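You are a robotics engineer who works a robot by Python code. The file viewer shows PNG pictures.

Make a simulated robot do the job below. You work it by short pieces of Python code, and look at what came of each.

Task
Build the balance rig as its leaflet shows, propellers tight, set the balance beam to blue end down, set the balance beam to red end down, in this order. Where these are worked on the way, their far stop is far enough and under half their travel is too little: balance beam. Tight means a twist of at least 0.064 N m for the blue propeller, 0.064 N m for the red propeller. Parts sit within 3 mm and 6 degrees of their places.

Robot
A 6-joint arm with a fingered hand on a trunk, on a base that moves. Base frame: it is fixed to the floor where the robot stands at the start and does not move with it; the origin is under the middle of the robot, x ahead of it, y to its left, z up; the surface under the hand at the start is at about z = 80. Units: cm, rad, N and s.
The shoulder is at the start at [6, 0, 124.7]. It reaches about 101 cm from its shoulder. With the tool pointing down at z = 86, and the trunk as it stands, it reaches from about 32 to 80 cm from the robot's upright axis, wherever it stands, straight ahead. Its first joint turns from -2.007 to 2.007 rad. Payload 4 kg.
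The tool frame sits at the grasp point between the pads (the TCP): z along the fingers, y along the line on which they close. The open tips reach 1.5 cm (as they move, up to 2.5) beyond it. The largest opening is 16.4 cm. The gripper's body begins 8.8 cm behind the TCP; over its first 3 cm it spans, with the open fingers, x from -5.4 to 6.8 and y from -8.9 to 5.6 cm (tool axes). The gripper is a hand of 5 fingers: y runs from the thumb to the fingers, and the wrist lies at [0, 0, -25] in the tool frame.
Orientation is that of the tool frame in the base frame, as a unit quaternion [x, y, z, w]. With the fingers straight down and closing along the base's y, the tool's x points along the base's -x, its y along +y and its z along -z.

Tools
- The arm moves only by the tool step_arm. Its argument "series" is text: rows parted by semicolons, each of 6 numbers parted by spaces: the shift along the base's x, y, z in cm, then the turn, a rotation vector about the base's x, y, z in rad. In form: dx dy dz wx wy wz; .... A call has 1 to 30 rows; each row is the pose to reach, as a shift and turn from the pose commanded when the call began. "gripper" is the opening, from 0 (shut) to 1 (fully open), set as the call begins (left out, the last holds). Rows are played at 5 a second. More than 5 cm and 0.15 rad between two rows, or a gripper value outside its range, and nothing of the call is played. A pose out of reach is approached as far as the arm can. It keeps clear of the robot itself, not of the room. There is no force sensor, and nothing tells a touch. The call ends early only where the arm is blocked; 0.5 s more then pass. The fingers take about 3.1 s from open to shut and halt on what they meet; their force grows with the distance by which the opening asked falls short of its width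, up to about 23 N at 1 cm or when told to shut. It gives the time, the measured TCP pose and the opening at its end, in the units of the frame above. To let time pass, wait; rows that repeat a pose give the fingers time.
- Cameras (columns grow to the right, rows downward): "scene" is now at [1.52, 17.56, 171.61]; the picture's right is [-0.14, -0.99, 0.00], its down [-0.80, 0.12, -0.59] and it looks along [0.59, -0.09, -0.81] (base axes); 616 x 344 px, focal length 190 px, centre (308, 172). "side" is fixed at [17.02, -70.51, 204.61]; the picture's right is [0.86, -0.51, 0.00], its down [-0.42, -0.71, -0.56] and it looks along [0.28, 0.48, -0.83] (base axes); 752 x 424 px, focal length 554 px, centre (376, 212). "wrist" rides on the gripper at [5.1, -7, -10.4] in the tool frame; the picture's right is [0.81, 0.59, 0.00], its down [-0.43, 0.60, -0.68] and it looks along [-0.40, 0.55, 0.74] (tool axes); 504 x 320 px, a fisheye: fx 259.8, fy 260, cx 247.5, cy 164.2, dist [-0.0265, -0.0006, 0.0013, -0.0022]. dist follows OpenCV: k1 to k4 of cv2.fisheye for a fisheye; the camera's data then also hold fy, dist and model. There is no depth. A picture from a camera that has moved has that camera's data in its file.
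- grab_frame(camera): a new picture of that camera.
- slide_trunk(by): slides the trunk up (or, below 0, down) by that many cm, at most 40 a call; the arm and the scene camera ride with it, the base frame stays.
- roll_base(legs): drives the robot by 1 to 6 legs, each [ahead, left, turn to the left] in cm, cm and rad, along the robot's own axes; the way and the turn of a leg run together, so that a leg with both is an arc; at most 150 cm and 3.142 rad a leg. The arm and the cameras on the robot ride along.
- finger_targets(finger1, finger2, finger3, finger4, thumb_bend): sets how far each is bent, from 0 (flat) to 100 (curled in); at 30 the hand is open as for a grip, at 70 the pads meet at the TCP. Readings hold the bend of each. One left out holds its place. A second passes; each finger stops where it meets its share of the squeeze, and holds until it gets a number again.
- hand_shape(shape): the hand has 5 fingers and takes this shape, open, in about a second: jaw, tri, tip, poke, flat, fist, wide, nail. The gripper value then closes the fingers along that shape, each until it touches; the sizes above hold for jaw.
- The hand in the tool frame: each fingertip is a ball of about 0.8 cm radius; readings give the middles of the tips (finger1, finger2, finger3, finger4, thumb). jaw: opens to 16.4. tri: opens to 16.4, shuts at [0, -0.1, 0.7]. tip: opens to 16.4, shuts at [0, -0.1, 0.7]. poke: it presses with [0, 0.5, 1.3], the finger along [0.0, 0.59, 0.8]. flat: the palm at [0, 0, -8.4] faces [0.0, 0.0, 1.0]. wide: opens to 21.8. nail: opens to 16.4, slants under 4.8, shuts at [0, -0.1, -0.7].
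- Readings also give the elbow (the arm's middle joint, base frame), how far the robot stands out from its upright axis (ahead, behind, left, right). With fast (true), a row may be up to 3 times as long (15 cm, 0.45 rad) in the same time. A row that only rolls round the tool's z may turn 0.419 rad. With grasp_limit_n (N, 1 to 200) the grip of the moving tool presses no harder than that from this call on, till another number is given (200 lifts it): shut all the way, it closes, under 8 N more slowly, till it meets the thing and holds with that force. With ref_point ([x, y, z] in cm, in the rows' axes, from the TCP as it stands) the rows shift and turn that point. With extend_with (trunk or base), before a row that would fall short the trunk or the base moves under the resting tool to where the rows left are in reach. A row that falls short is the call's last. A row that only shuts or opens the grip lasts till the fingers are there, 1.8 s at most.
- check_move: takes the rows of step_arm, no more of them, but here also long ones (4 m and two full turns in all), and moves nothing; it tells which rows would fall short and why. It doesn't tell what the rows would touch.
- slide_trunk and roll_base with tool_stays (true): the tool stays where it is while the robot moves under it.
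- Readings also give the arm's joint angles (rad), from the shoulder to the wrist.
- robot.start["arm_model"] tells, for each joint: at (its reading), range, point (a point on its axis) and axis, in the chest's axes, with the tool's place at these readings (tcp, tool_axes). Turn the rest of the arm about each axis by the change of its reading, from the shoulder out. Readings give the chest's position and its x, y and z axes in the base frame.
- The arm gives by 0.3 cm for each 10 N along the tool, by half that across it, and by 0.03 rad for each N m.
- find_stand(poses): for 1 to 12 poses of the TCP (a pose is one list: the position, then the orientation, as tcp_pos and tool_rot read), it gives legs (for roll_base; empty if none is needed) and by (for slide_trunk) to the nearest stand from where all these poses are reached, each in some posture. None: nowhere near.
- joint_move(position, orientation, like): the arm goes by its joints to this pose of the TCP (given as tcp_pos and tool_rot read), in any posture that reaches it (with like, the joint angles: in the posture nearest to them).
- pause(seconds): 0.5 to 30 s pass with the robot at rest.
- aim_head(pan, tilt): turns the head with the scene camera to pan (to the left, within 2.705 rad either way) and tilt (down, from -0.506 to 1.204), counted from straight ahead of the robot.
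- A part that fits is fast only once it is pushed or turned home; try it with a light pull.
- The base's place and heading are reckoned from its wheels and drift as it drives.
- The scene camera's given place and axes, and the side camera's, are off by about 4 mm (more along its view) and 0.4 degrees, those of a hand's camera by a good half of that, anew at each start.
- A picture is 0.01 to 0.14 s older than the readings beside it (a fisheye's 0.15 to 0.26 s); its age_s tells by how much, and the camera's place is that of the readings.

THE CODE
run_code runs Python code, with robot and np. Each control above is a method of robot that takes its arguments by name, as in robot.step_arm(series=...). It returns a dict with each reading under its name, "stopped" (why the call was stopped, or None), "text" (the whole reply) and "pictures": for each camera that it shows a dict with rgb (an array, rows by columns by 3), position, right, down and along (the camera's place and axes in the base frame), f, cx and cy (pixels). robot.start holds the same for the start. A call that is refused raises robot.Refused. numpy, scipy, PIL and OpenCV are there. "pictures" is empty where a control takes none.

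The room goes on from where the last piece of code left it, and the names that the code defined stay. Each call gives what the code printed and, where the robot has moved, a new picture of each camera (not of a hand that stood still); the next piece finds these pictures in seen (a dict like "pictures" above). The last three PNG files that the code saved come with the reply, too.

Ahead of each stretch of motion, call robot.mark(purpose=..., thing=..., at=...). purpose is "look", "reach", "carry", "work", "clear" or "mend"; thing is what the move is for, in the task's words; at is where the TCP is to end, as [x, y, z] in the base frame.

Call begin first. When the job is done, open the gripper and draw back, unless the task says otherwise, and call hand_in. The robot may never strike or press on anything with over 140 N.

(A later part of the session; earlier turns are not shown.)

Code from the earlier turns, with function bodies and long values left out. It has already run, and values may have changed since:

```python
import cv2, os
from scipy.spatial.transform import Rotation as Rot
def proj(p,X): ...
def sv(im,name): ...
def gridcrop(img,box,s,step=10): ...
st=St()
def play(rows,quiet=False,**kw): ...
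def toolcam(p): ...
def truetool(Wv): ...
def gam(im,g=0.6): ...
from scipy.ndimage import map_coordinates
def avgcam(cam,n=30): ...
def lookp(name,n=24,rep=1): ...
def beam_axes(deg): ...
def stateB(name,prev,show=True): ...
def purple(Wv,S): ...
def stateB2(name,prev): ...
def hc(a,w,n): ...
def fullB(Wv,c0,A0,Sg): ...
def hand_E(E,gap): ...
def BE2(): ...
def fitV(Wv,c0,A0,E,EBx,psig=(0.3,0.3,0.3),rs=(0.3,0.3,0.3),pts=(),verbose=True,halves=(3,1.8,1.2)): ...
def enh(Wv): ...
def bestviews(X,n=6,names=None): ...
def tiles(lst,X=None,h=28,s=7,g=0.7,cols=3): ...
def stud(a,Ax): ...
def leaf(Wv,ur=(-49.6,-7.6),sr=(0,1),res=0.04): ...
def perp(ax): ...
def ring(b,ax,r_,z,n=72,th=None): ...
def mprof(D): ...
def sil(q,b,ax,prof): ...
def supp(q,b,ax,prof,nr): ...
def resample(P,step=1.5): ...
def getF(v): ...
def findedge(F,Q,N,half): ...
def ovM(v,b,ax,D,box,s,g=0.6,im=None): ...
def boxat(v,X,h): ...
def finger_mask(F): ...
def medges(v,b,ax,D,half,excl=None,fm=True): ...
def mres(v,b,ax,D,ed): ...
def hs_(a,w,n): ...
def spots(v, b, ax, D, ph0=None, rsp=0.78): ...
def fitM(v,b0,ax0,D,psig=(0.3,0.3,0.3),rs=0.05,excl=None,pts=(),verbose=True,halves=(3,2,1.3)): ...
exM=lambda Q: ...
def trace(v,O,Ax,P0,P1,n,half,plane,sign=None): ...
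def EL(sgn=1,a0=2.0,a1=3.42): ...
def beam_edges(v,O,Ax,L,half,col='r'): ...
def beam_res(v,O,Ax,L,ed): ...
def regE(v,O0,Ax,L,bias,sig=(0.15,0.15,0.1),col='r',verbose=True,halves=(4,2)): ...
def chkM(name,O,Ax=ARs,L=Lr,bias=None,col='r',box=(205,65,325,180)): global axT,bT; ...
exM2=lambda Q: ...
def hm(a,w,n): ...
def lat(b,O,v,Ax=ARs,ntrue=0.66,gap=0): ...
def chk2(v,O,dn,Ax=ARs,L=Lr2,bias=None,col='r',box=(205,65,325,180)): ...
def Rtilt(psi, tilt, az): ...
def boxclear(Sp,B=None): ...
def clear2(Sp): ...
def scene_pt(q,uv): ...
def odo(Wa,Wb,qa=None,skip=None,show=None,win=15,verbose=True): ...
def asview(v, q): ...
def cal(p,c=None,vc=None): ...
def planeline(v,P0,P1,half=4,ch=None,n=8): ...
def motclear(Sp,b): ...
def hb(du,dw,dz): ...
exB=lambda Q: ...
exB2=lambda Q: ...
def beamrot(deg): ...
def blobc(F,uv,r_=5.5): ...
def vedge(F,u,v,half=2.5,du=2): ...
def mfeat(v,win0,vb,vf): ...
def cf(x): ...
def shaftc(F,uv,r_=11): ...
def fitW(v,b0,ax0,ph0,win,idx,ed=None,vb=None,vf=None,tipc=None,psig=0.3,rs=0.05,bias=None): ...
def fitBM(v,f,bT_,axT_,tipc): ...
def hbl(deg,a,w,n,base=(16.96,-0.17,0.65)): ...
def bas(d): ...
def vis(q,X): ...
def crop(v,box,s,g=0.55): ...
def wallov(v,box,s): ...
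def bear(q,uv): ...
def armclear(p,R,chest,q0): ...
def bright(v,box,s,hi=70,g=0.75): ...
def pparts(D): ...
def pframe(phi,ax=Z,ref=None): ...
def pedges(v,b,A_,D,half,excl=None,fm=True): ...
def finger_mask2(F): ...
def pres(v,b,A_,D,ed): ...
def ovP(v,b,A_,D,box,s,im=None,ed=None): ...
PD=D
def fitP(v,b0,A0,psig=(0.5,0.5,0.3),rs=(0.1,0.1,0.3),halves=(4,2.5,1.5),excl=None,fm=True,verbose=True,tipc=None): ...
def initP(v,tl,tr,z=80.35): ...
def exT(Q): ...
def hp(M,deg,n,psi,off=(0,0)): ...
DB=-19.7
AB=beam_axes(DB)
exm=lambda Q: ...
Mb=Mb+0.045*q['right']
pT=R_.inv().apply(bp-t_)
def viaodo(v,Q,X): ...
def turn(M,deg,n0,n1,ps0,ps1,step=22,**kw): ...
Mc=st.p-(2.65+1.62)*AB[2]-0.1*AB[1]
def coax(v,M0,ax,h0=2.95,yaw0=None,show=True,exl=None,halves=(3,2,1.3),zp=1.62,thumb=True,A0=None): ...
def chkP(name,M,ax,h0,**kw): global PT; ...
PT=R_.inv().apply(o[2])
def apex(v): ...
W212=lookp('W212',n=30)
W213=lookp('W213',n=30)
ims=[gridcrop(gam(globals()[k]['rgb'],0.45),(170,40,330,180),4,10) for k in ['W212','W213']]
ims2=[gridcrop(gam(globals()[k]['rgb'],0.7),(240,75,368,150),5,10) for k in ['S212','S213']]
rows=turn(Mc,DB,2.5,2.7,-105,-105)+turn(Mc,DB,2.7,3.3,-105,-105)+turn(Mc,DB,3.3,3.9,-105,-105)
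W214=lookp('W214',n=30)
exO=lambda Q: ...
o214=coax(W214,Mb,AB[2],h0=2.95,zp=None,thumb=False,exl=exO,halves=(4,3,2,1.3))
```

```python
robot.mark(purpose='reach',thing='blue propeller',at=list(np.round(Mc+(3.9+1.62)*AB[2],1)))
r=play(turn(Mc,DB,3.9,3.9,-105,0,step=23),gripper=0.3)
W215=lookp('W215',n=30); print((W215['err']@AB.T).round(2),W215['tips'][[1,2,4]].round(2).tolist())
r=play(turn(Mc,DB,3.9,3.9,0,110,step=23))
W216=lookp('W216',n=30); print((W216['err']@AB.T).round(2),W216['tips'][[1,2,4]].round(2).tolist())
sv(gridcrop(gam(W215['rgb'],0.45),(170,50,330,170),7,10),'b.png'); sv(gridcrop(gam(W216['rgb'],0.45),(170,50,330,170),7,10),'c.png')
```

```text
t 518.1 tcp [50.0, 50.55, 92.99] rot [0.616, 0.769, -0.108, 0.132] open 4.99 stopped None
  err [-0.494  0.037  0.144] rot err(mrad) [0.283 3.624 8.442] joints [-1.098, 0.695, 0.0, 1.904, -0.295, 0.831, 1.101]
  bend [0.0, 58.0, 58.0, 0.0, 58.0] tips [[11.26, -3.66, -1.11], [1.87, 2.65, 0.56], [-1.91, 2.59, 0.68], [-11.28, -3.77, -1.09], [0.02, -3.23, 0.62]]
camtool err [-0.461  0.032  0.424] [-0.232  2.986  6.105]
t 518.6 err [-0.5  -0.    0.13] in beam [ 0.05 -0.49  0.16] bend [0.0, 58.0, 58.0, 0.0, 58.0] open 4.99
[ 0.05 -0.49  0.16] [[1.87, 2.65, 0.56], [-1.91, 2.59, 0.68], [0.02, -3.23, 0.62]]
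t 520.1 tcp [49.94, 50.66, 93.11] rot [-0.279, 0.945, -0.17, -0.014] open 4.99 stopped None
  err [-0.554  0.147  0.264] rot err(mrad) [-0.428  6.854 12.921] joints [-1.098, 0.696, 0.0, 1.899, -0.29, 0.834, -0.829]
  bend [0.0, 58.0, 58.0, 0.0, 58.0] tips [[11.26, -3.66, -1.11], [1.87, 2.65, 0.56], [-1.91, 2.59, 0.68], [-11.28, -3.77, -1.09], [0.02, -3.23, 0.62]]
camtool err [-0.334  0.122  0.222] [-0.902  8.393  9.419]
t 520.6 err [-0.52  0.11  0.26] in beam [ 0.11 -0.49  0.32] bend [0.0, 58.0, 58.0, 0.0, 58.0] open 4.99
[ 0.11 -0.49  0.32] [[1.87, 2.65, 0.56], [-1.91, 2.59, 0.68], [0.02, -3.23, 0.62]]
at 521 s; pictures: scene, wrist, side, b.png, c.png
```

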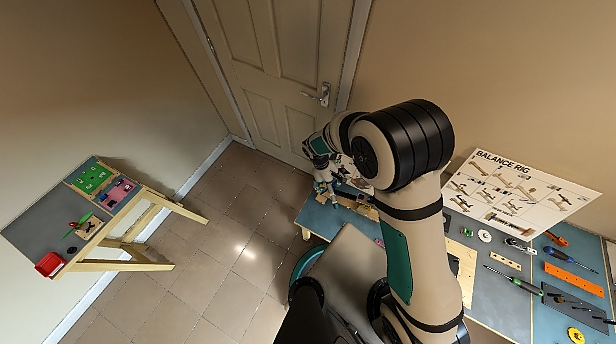

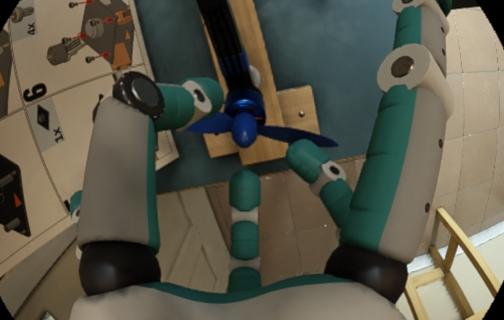

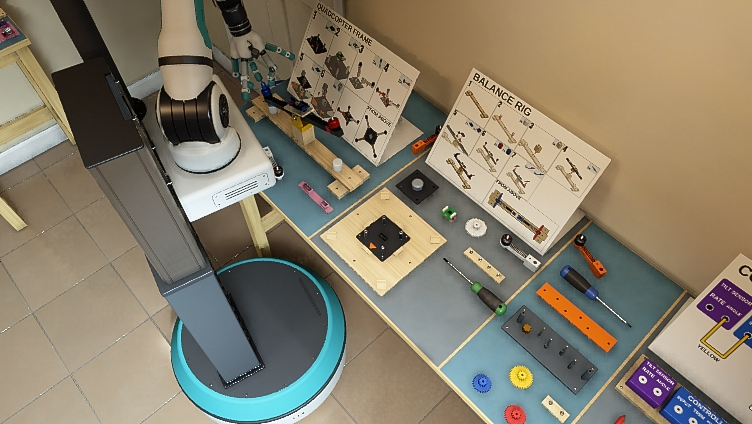

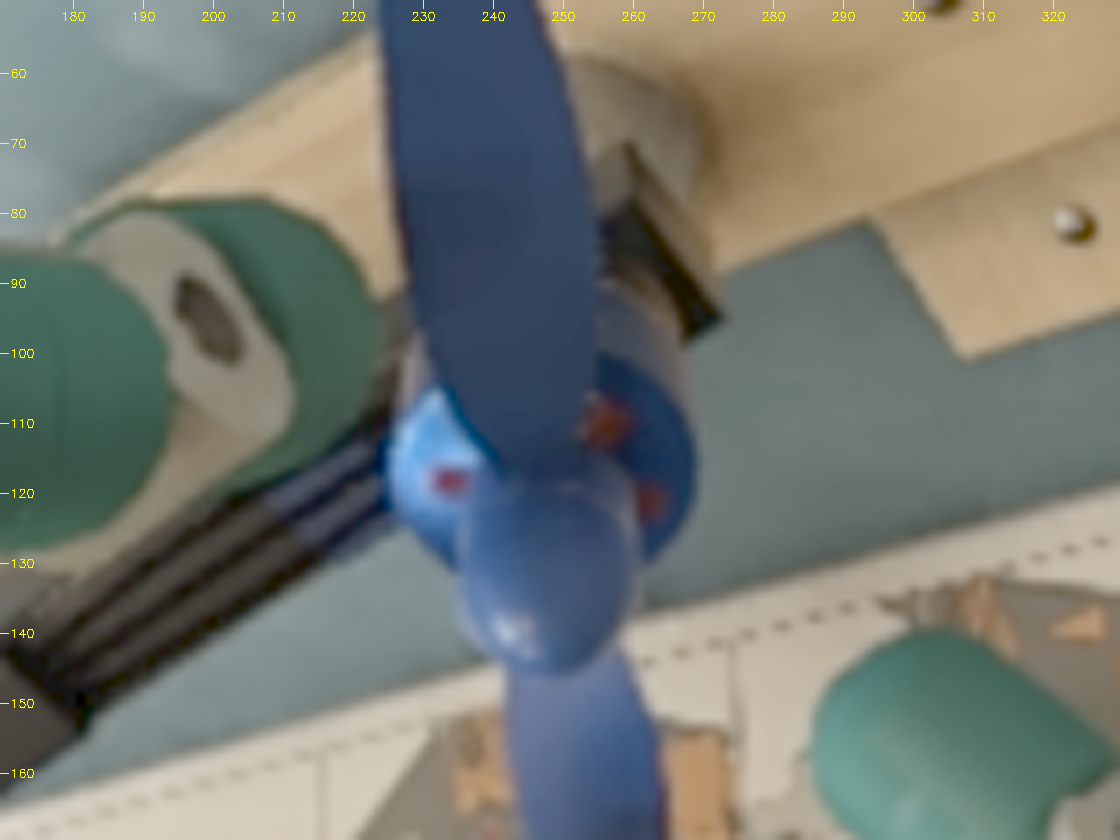

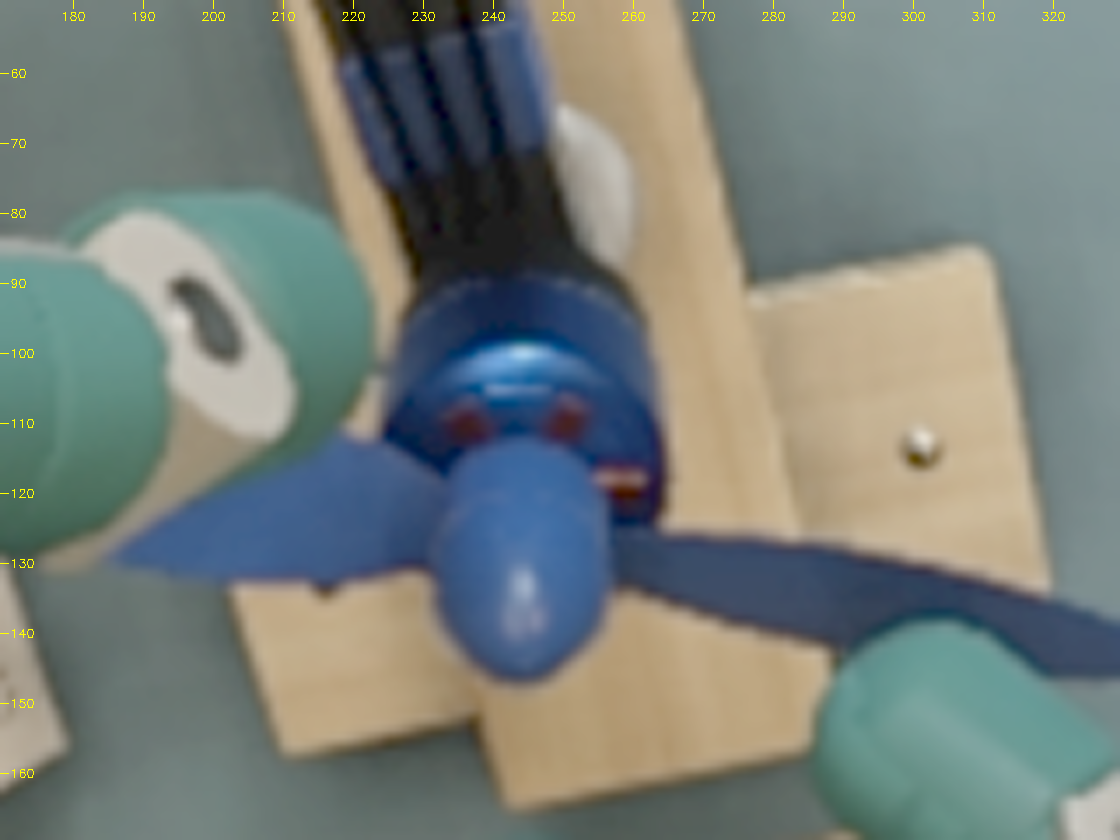

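```python
def exOpen(Q):
    th=((Q[:,0]-196)**2/30**2+(Q[:,1]-101)**2/27**2<1.05)|((Q[:,0]<200)&(Q[:,1]>80)&(Q[:,1]<134))
    f3=((Q[:,0]-308)**2/25**2+(Q[:,1]-160)**2/25**2<1.05)|((Q[:,0]>305)&(Q[:,1]>146))
    f2=(np.abs(Q[:,0]-245)<19)&(Q[:,1]>166)
    return th|f3|f2
for v_ in (W215,W216):
    o=coax(v_,Mb,AB[2],h0=3.0,zp=None,thumb=False,exl=exOpen,halves=(4,3,2,1.3),A0=o214[2]); print((o[0]-Mc)@AB.T)
o216=o
```

```text
h 2.945 +-0.040  yaw in tool 118.2  yaw on beam (cw) 117.8 prop in tool [0.14 0.12 2.56] tilt [3.4 2.7] n 46 3
[0.139 0.121 0.012]
h 3.026 +-0.037  yaw in tool -131.6  yaw on beam (cw) 117.8 prop in tool [-0.16  0.19  2.86] tilt [ 0.5 -0.1] n 45 14
[ 0.233  0.07  -0.37 ]
at 521 s; pictures: a.png
```

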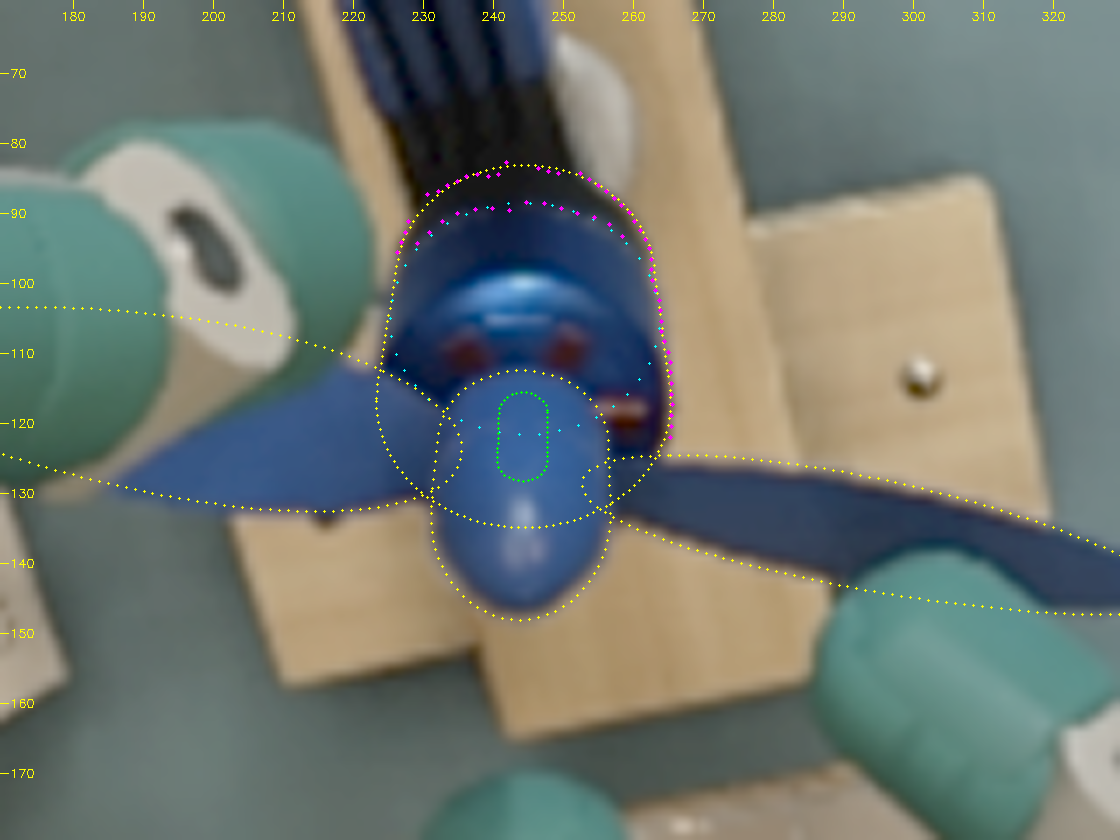

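```python
rows=turn(Mc,DB,3.9,3.9,110,205,step=24)+turn(Mc,DB,3.9,3.6,205,228,step=24)+turn(Mc,DB,3.6,2.8,228,228)
r=play(rows,gripper=0.17,quiet=True)
r=play([rows[-1]],gripper=0.0,grasp_limit_n=15)
W217=lookp('W217',n=20); print(apex(W217),(W217['err']@AB.T).round(2),W217['tips'][[1,2,4]].round(2).tolist())
sv(gridcrop(gam(W217['rgb'],0.45),(170,50,330,170),7,10),'b.png')
```

```text
Traceback (most recent call last):
  File "code469", line 2, in <module>
    r=play(rows,gripper=0.17,quiet=True)
  File "code7", line 54, in play
    r=robot.step_arm(series=ser(ch),**(kw if i==0 else {k:v for k,v in kw.items() if k!='gripper'}))
Refused: row 5 steps farther than a row can; nothing moved
at 521 s; pictures: scene, wrist, side
```

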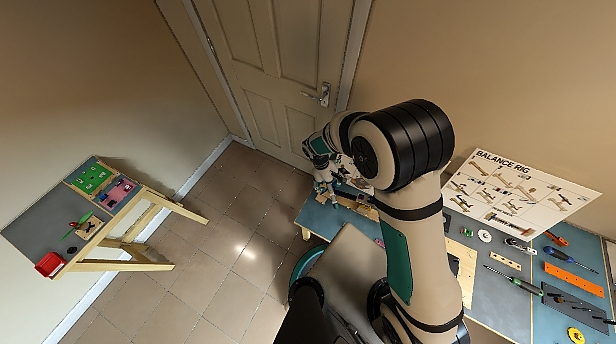

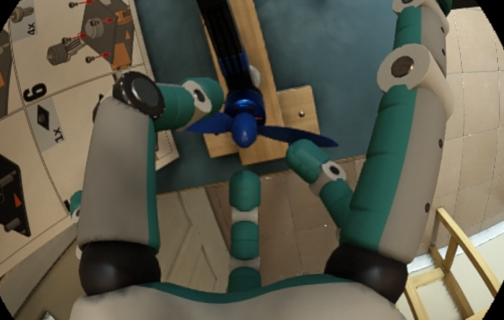

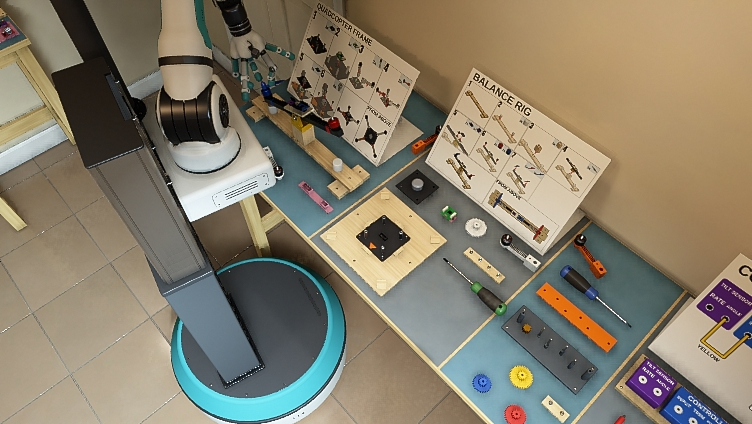

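```python
rows=turn(Mc,DB,3.9,3.9,110,220,step=23)+turn(Mc,DB,3.9,3.3,220,227,step=24)+turn(Mc,DB,3.3,2.8,227,228)
r=play(rows,gripper=0.17,quiet=True)
r=play([rows[-1]],gripper=0.0,grasp_limit_n=15)
W217=lookp('W217',n=20); print(apex(W217),(W217['err']@AB.T).round(2),W217['tips'][[1,2,4]].round(2).tolist())
sv(gridcrop(gam(W217['rgb'],0.45),(170,50,330,170),7,10),'b.png')
```

```text
t 523.5 tcp [50.18, 50.03, 92.09] rot [0.952, -0.253, 0.077, 0.154] open 0.9 stopped None
  err [-0.392 -0.12   0.28 ] rot err(mrad) [-2.879  2.725  1.966] joints [-1.093, 0.716, 0.0, 1.904, -0.3, 0.815, -2.868]
  bend [0.0, 68.0, 67.0, 0.0, 66.0] tips [[11.22, -3.81, -1.13], [0.63, 0.88, 0.8], [-0.6, 0.93, 0.89], [-11.26, -3.64, -1.12], [0.01, -1.72, 0.69]]
camtool err [-0.634  0.099  0.079] [-6.728  2.62   1.418]
t 524.0 err [-0.55 -0.01  0.19] in beam [ 0.03 -0.54  0.21] bend [11.0, 69.0, 69.0, 11.0, 66.0] open 0.89
[ 92.2 162.3  70.1] [ 0.04 -0.54  0.21] [[0.6, 0.89, 0.7], [-0.51, 0.88, 0.71], [-0.05, -1.47, 0.59]]
at 524 s; pictures: scene, wrist, side, b.png
```

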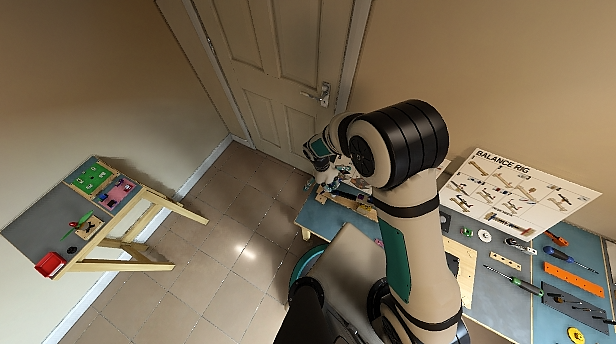

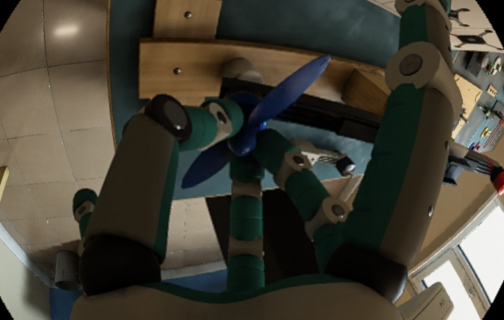

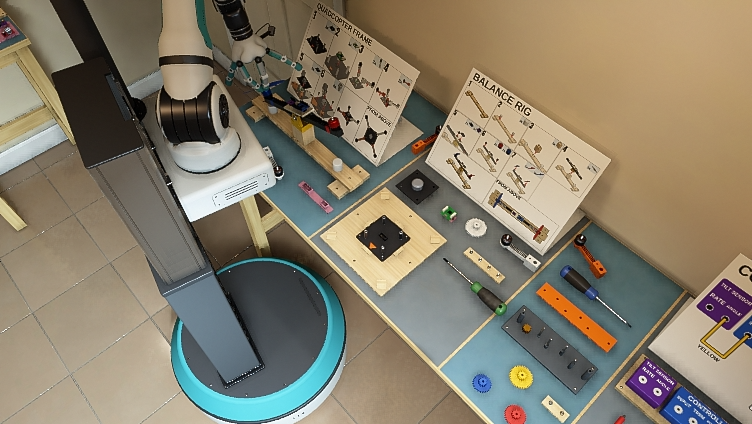

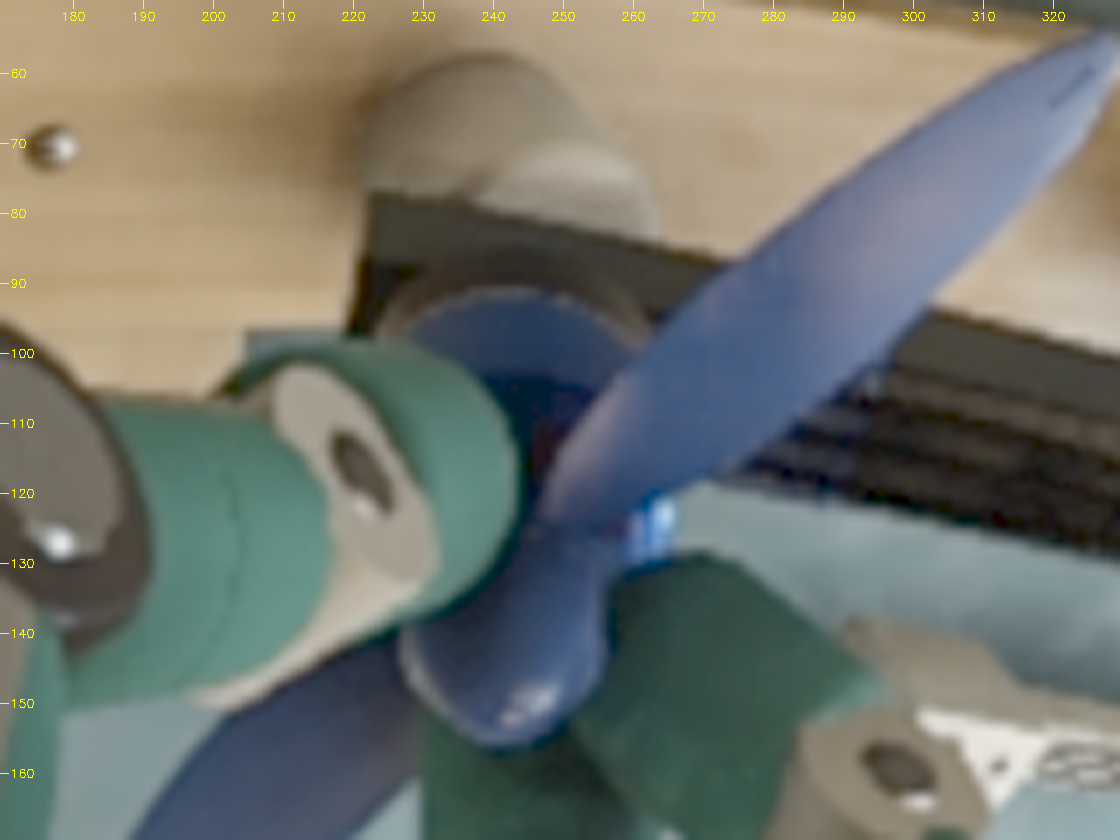

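```python
QT=cal(toolcam(W217),vc=np.zeros(6))
_t,_R=truetool(W217); qq=cal(W217)
def tproj(P): return proj(qq,_t+_R.apply(P))
def yawT(rgb,b,col='blue',c=0,span=50,D=None):
    D=PD if D is None else D
    F=cv2.GaussianBlur(rgb.astype(np.float32),(0,0),0.8)+12
    S=np.log(F[...,2]/np.sqrt(F[...,0]*F[...,1])) if col=='blue' else np.log(F[...,0]/F[...,1])
    S=np.clip(S,0.0,0.3) if col=='blue' else np.clip(S,0.25,0.7)
    x=np.linspace(2.4,5.6,14); xm=(D['x0']+D['x1'])/2; a=(D['x1']-D['x0'])/2; t=(x-xm)/a; hw=D['b']*np.sqrt(1-t**2)*(1-D['tap']*t)
    def pts(k,e): 
        y=k*hw+e; return np.c_[x,y*np.cos(D['pit']),D['zb']-y*np.sin(D['pit'])]
    pin=np.vstack([pts(k,0) for k in(-.75,-.4,0,.4,.75)]); pout=np.vstack([pts(s_,s_*e) for s_ in(-1,1) for e in(.15,.35)])
    ys=np.arange(c-span,c+span+.1,0.5); sc=[]
    for y in ys:
        cy,sy=np.cos(np.radians(y)),np.sin(np.radians(y)); A_=np.array([[cy,sy,0],[-sy,cy,0],[0,0,-1.]]); s_=0
        for m in([1,1,1],[-1,-1,1]):
            g=lambda P:map_coordinates(S,tproj(b+(P*m)@A_)[:,::-1].T,order=1,mode='nearest').mean()
            s_+=g(pin)-g(pout)
        sc.append(s_)
    i=int(np.argmax(sc)); return ys[i],round(float(sc[i]),3)
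for k,b in [('W204',pT),('W205',pT),('W206',pT),('W207',pT),('W208',pT),('W209',pT),('W210',pT),('W211',pT),('W212',pT),('W217',np.array([0,-0.1,1.95]))]:
    print(k,yawT(globals()[k]['rgb'],b))
b217,A217,_=fitP(W217,_t+_R.apply([0,-0.1,1.95]),_R.apply(Rot.from_rotvec([0,0,np.radians(-13-14)]).apply(PT)),halves=(5,3,2,1.3),excl=exT,fm=False,psig=(0.2,0.2,0.2),rs=(0.03,0.03,0.3))
```

```text
W204 (np.float64(15.0), 0.143)
W205 (np.float64(13.5), 0.206)
W206 (np.float64(13.0), 0.331)
W207 (np.float64(13.0), 0.323)
W208 (np.float64(14.5), 0.16)
W209 (np.float64(17.5), 0.265)
W210 (np.float64(20.0), 0.134)
W211 (np.float64(11.0), 0.34)
W212 (np.float64(12.5), 0.185)
W217 (np.float64(-12.0), 0.406)
prop [60.07 37.83 90.01] in tool [ 0.07 -0.11  1.91] axis [ 0.029 -0.049 -0.998] yaw in tool -10.8 sd [0.02 0.02 0.04] [0.5 0.4 0.2] rms 0.34 [15, 87, 35]
at 524 s; pictures: none, as the robot has not moved
```

```python
def stroke(M,deg,n0,n1,ps0,ps1,b,y0,col='blue',dps=67,lag=9):
    k=int(np.ceil(abs(ps1-ps0)/dps)); ps=np.linspace(ps0,ps1,k+1); ns=np.linspace(n0,n1,k+1)
    for i in range(k):
        r=play(turn(M,deg,ns[i],ns[i+1],ps[i],ps[i+1],step=23),quiet=True)
        y,sc=yawT(r['pictures']['wrist']['rgb'],b,col,c=y0-15,span=45)
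        print('psi %.0f n %.2f yaw %.1f (%.2f)'%(ps[i+1],ns[i+1],y,sc),'err',((np.array(r['tcp_pos'])-st.p)@beam_axes(deg).T).round(2),'open',r['opening'],r['stopped'],r['time'])
        if r['stopped'] or abs(y-y0)>lag: break
    return ps[i+1],ns[i+1],y
robot.mark(purpose='work',thing='blue propeller',at=list(np.round(Mc+(2.6+1.62)*AB[2],1)))
bT=np.array([0.05,-0.08,1.9])
ps_,n_,y_=stroke(Mc,DB,2.7,2.55,228,-105,bT,-12)
W218=lookp('W218',n=20); print((W218['err']@AB.T).round(2),W218['tips'][[1,2,4]].round(2).tolist(),yawT(W218['rgb'],bT))
sv(gridcrop(gam(W218['rgb'],0.45),(170,50,330,170),7,10),'b.png')
```

```text
Traceback (most recent call last):
  File "code472", line 11, in <module>
    ps_,n_,y_=stroke(Mc,DB,2.7,2.55,228,-105,bT,-12)
              ~~~~~~^^^^^^^^^^^^^^^^^^^^^^^^^^^^^^^^
  File "code472", line 5, in stroke
    y,sc=yawT(r['pictures']['wrist']['rgb'],b,col,c=y0-15,span=45)
              ~~~~~~~~~~~~~^^^^^^^^^
KeyError: 'wrist'
at 525 s; pictures: scene, wrist, side
```

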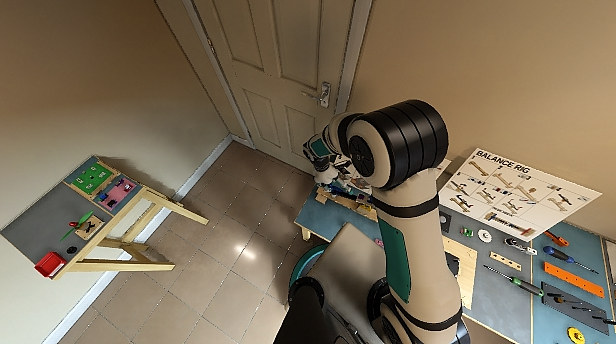

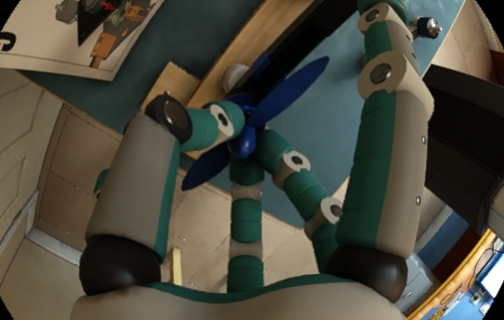

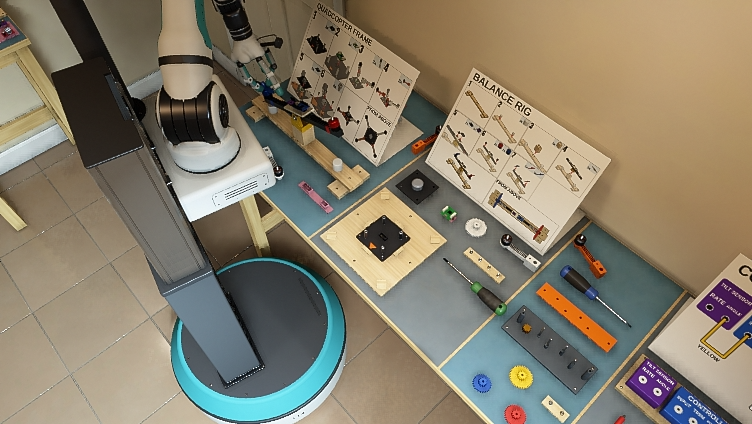

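```python
def stroke(M,deg,n0,n1,ps0,ps1,b,y0,col='blue',dps=67,lag=9):
    k=int(np.ceil(abs(ps1-ps0)/dps)); ps=np.linspace(ps0,ps1,k+1); ns=np.linspace(n0,n1,k+1)
    for i in range(k):
        r=play(turn(M,deg,ns[i],ns[i+1],ps[i],ps[i+1],step=23),quiet=True)
        y,sc=yawT(robot.grab_frame(camera='wrist')['pictures']['wrist']['rgb'],b,col,c=y0-15,span=45)
        print('psi %.0f n %.2f yaw %.1f (%.2f)'%(ps[i+1],ns[i+1],y,sc),'err',((np.array(r['tcp_pos'])-st.p)@beam_axes(deg).T).round(2),'open',r['opening'],r['stopped'],r['time'])
        if r['stopped'] or abs(y-y0)>lag: break
    return ps[i+1],ns[i+1],y
print(yawT(robot.grab_frame(camera='wrist')['pictures']['wrist']['rgb'],bT))
ps_,n_,y_=stroke(Mc,DB,2.67,2.55,161.4,-105,bT,-12)
W218=lookp('W218',n=20); print((W218['err']@AB.T).round(2),W218['tips'][[1,2,4]].round(2).tolist(),yawT(W218['rgb'],bT))
sv(gridcrop(gam(W218['rgb'],0.45),(170,50,330,170),7,10),'b.png')
```

```text
(np.float64(-12.5), 0.399)
psi 95 n 2.64 yaw -12.0 (0.44) err [ 0.41 -0.45  0.42] open 0.96 None 526.1
psi 28 n 2.61 yaw -12.5 (0.57) err [ 0.44 -0.12  0.29] open 0.96 None 527.2
psi -38 n 2.58 yaw -13.5 (0.49) err [-0.05 -0.14  0.16] open 0.95 None 528.3
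psi -105 n 2.55 yaw -14.5 (0.33) err [ 0.04 -0.51  0.22] open 0.94 None 529.5
camtool err [-0.466  0.125  0.382] [-5.058  0.048  6.282]
t 530.0 err [-0.52  0.    0.19] in beam [ 0.03 -0.51  0.22] bend [26.0, 69.0, 69.0, 27.0, 66.0] open 0.94
[ 0.04 -0.51  0.22] [[0.71, 0.87, 0.68], [-0.51, 0.88, 0.71], [-0.05, -1.47, 0.59]] (np.float64(-14.5), 0.328)
at 530 s; pictures: scene, wrist, side, b.png
```

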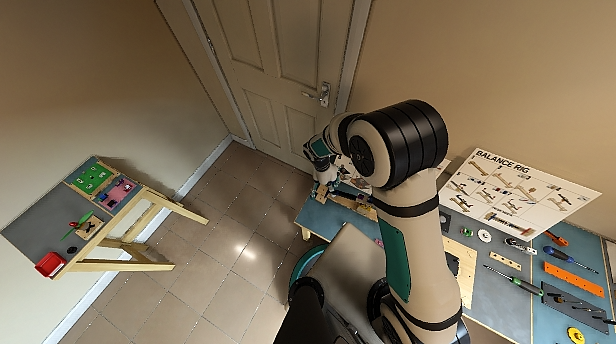

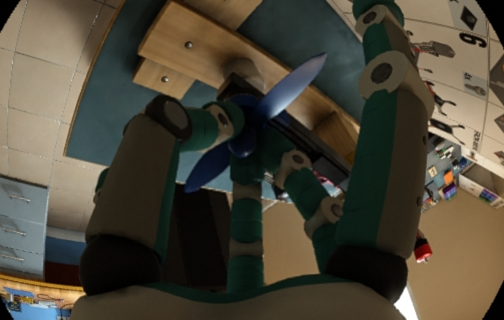

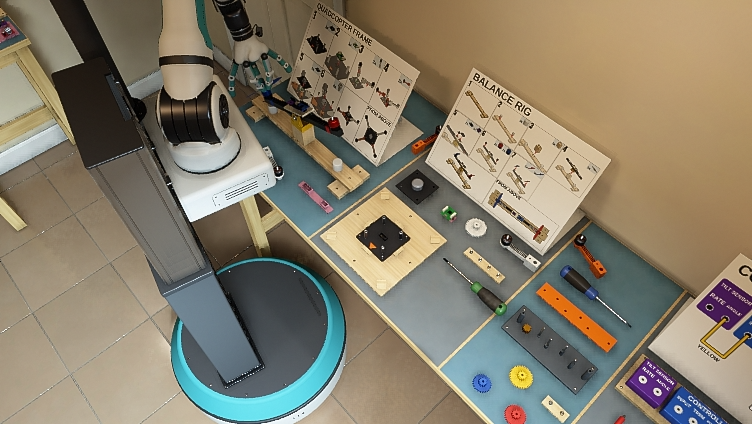

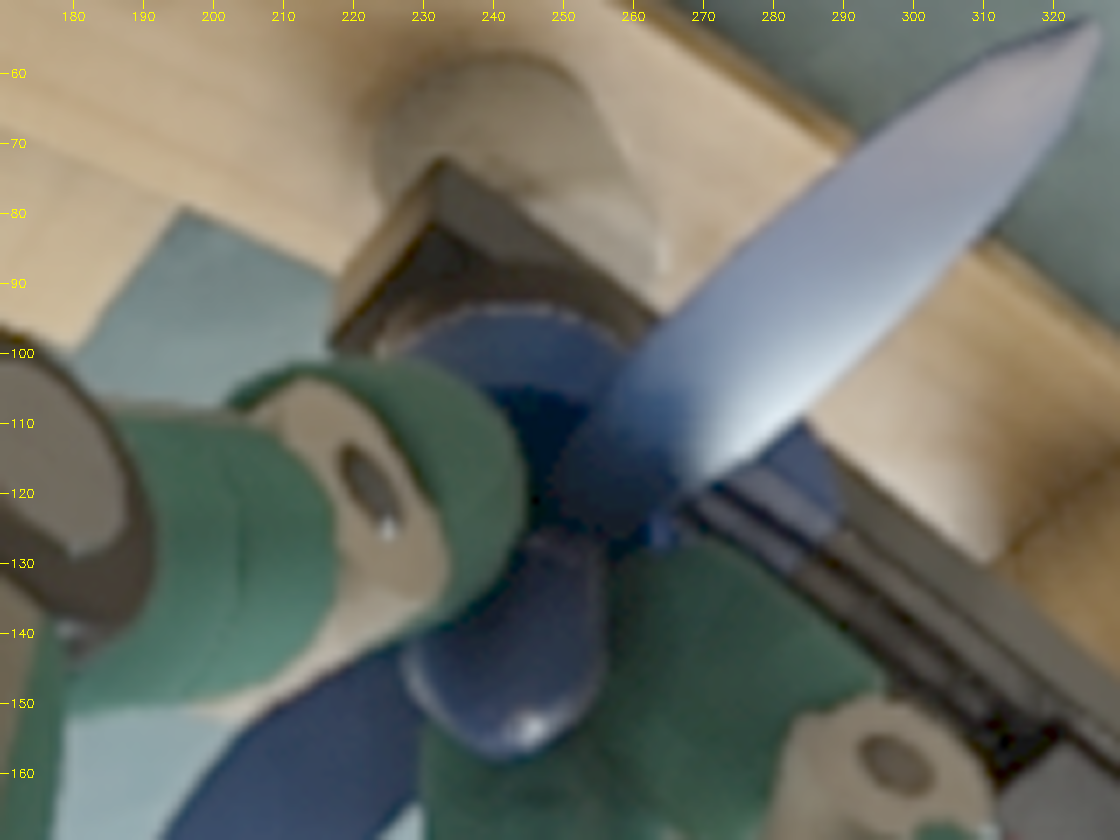

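```python
robot.mark(purpose='reach',thing='blue propeller',at=list(np.round(Mc+(3.9+1.62)*AB[2],1)))
rows=turn(Mc,DB,2.55,2.7,-105,-105)+turn(Mc,DB,2.7,3.3,-105,-105)+turn(Mc,DB,3.3,3.9,-105,-105)
r=play(rows,gripper=0.22)
W219=lookp('W219',n=30); print((W219['err']@AB.T).round(2),W219['tips'][[1,2,4]].round(2).tolist())
A_=Rot.from_rotvec(-np.radians(331)*AB[2]).apply(o214[2])
o219=coax(W219,Mb,AB[2],h0=2.95,zp=None,thumb=False,exl=exO,halves=(4,3,2,1.3),A0=A_); print((o219[0]-Mb)@AB.T)
ims=[gridcrop(gam(globals()[k]['rgb'],0.45),(205,70,290,155),7,10) for k in ['W214','W219']]
sv(np.hstack(ims),'b.png')
```

```text
t 531.1 tcp [49.96, 50.57, 92.92] rot [0.985, -0.022, 0.04, 0.166] open 3.25 stopped None
  err [-0.534  0.057  0.074] rot err(mrad) [0.394 1.123 5.961] joints [-1.098, 0.696, 0.0, 1.901, -0.293, 0.833, 2.939]
  bend [19.0, 64.0, 64.0, 16.0, 61.0] tips [[9.87, -3.2, -0.01], [1.3, 1.66, 0.64], [-1.2, 1.82, 0.59], [-10.09, -3.4, -0.12], [-0.06, -2.44, 0.59]]
camtool err [-0.589  0.119  0.224] [0.876 0.312 3.624]
t 531.8 err [-0.53  0.01  0.07] in beam [ 0.08 -0.52  0.11] bend [0.0, 61.0, 61.0, 0.0, 60.0] open 3.81
[ 0.09 -0.52  0.11] [[1.52, 2.23, 0.59], [-1.54, 2.04, 0.64], [0.01, -2.68, 0.59]]
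h 2.991 +-0.027  yaw in tool -13.7  yaw on beam (cw) 91.1 prop in tool [0.05 0.09 2.96] tilt [1.1 2.5] n 28 12
[-0.071 -0.059 -0.429]
at 532 s; pictures: scene, wrist, side, a.png, b.png
```

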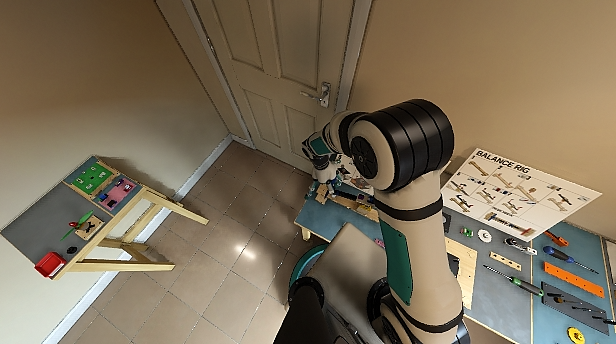

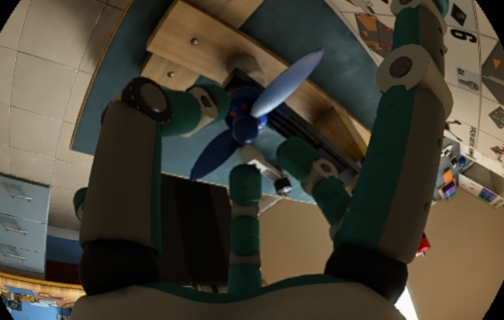

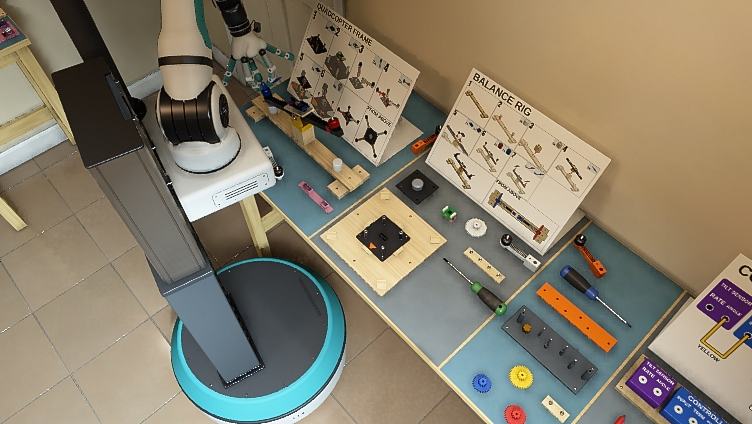

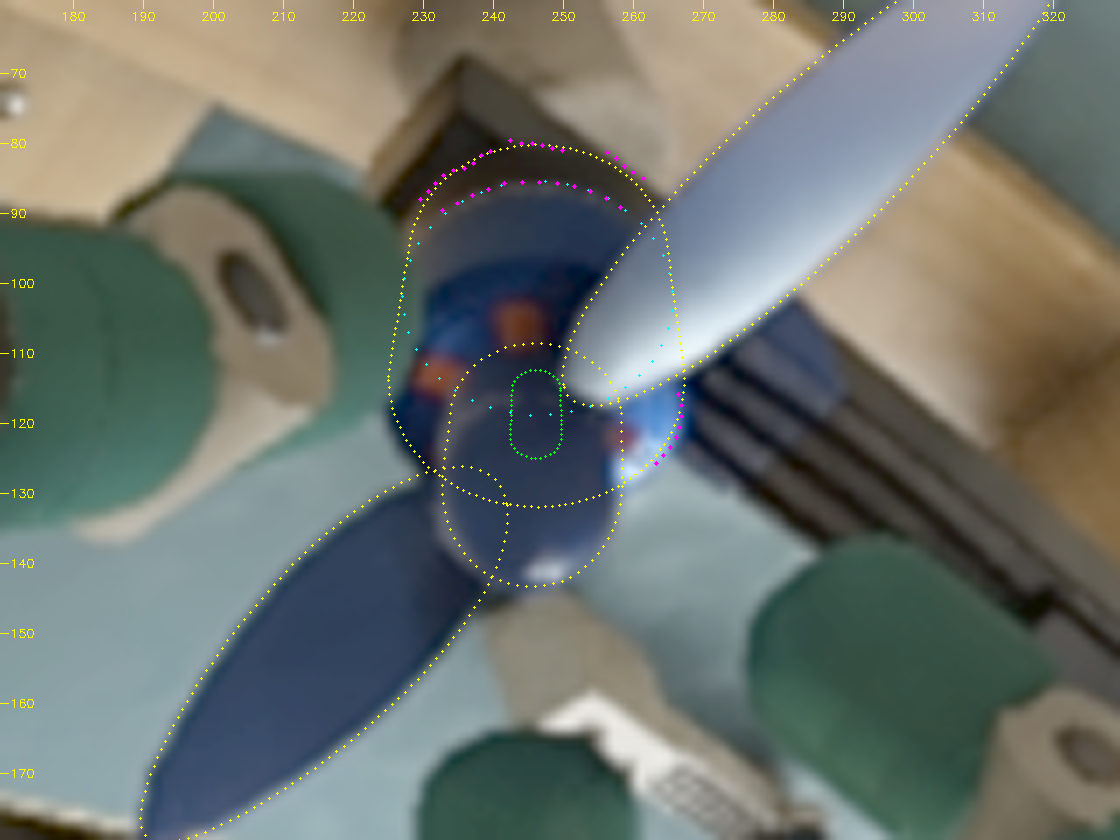

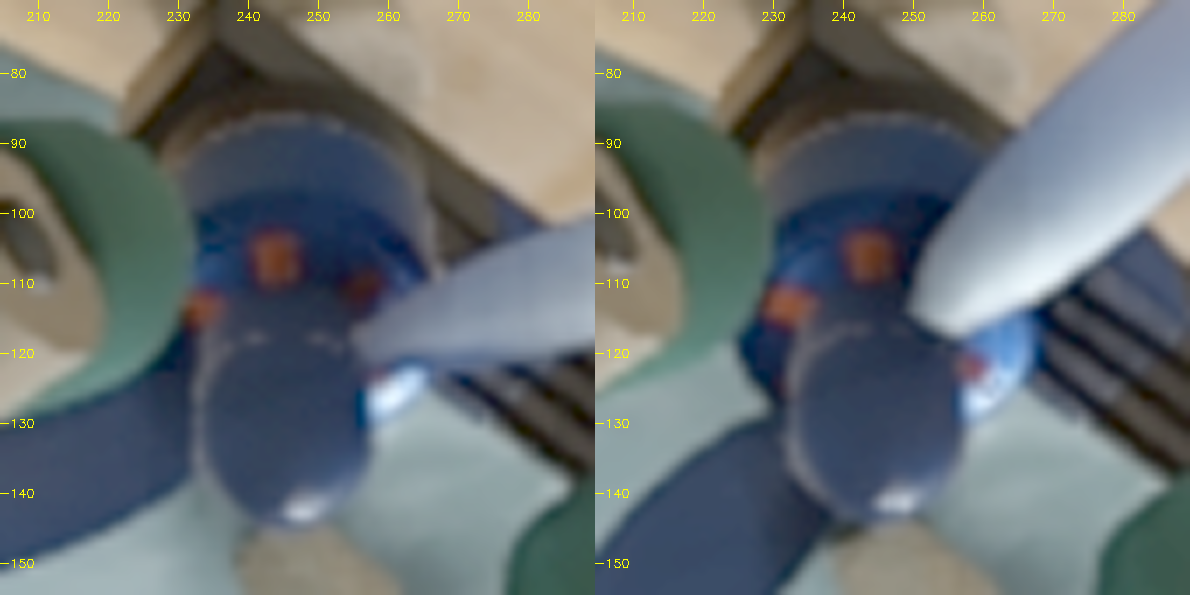

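```python
def windback(M,deg,n_up,n_grip,ps0,ps1,g=0.17):
    rows=turn(M,deg,n_up,n_up,ps0,ps1-8,step=23.5)+turn(M,deg,n_up,(n_up+n_grip)/2,ps1-8,ps1-1)+turn(M,deg,n_grip,n_grip,ps1-1,ps1)
    r=play(rows,gripper=g,quiet=True); r=play([rows[-1]],gripper=0.0,quiet=True); print('gripped',r['opening'],np.array(r['fingertips'])[[1,2,4]].tolist(),r['time']); return r
def letgo(M,deg,n0,n_up,ps,g=0.17):
    return play(turn(M,deg,n0,n0+0.15,ps,ps)+turn(M,deg,n0,n_up,ps,ps),gripper=g,quiet=True)
r=windback(Mc,DB,3.9,2.92,-105,228)
bT=np.array([0.05,-0.08,2.1]); y0=yawT(robot.grab_frame(camera='wrist')['pictures']['wrist']['rgb'],bT,c=-40); print(y0)
robot.mark(purpose='work',thing='blue propeller',at=list(np.round(Mc+(2.7+1.62)*AB[2],1)))
ps_,n_,y_=stroke(Mc,DB,2.85,2.7,228,-105,bT,y0[0],dps=115)
W220=lookp('W220',n=20); print((W220['err']@AB.T).round(2),W220['tips'][[1,2,4]].round(2).tolist(),yawT(W220['rgb'],bT,c=-40))
sv(gridcrop(gam(W220['rgb'],0.45),(170,50,330,170),7,10),'b.png')
```

```text
gripped 1.37 [[0.71, 0.96, 0.78], [-0.84, 1.05, 0.62], [-0.05, -1.74, 0.69]] 536.7
(np.float64(-41.0), 0.322)
psi 117 n 2.80 yaw -48.0 (0.29) err [ 0.38 -0.38  0.58] open 1.28 None 538.2
psi 6 n 2.75 yaw -46.5 (0.37) err [ 0.19 -0.28  0.57] open 1.28 None 539.6
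psi -105 n 2.70 yaw -46.5 (0.24) err [ 0.12 -0.53  0.53] open 1.29 None 541.0
camtool err [-0.651  0.284  0.562] [-6.18   4.117 12.999]
t 541.5 err [-0.57  0.17  0.45] in beam [ 0.11 -0.52  0.53] bend [27.0, 69.0, 70.0, 27.0, 66.0] open 1.29
[ 0.12 -0.52  0.52] [[0.68, 0.89, 0.6], [-0.64, 0.94, 0.43], [0.0, -1.43, 0.58]] (np.float64(-46.5), 0.106)
at 542 s; pictures: scene, wrist, side, b.png
```

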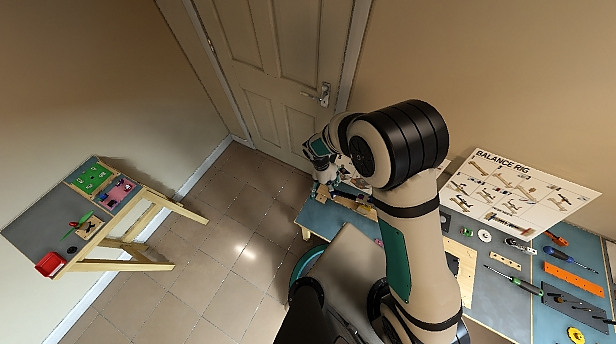

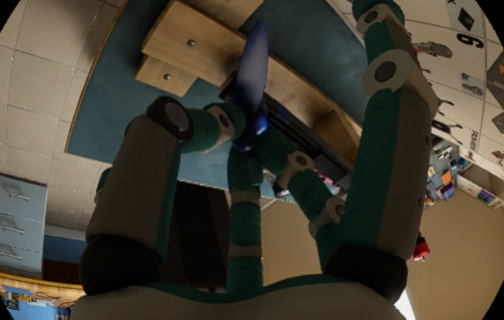

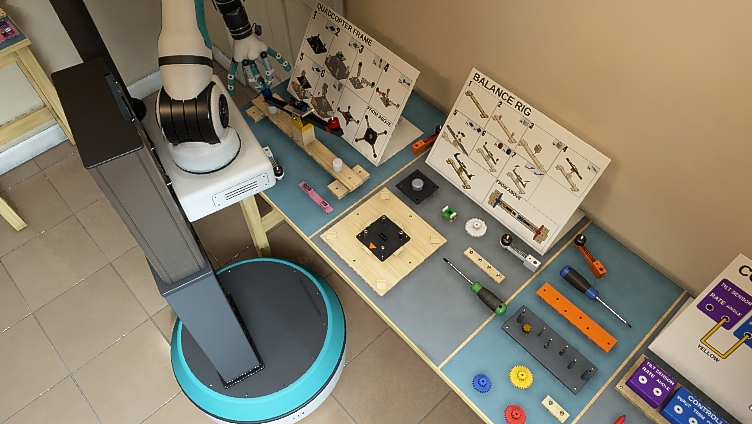

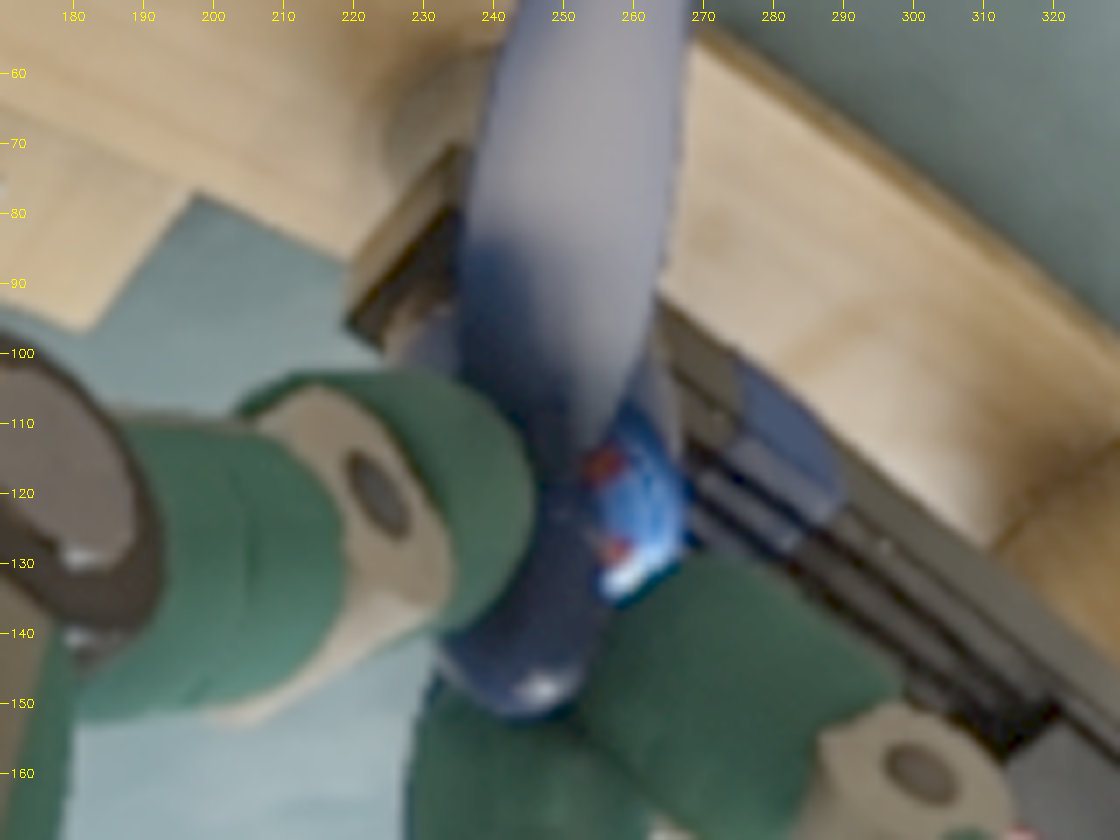

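```python
robot.mark(purpose='reach',thing='blue propeller',at=list(np.round(Mc+(3.9+1.62)*AB[2],1)))
r=letgo(Mc,DB,2.7,3.9,-105,g=0.2)
W221=lookp('W221',n=30); print((W221['err']@AB.T).round(2),W221['tips'][[1,2,4]].round(2).tolist())
A_=Rot.from_rotvec(-np.radians(328)*AB[2]).apply(o219[2])
o221=coax(W221,Mb,AB[2],h0=2.85,zp=None,thumb=False,exl=exO,halves=(4,3,2,1.3),A0=A_); print((o221[0]-Mb)@AB.T)
ims=[gridcrop(gam(globals()[k]['rgb'],0.45),(215,70,275,155),7,10) for k in ['W214','W219','W221']]
sv(np.hstack(ims),'b.png')
```

```text
camtool err [-0.724  0.285  0.215] [-4.759  3.528  7.744]
t 543.1 err [-0.62  0.1   0.13] in beam [ 0.16 -0.59  0.2 ] bend [8.0, 62.0, 62.0, 3.0, 62.0] open 3.27
[ 0.17 -0.59  0.2 ] [[1.43, 1.96, 0.57], [-1.44, 1.9, 0.59], [-0.09, -2.48, 0.61]]
h 2.915 +-0.036  yaw in tool -46.2  yaw on beam (cw) 58.3 prop in tool [ 0.16 -0.05  2.69] tilt [6.  6.3] n 27 2
[ 0.023  0.075 -0.085]
at 543 s; pictures: scene, wrist, side, a.png, b.png
```

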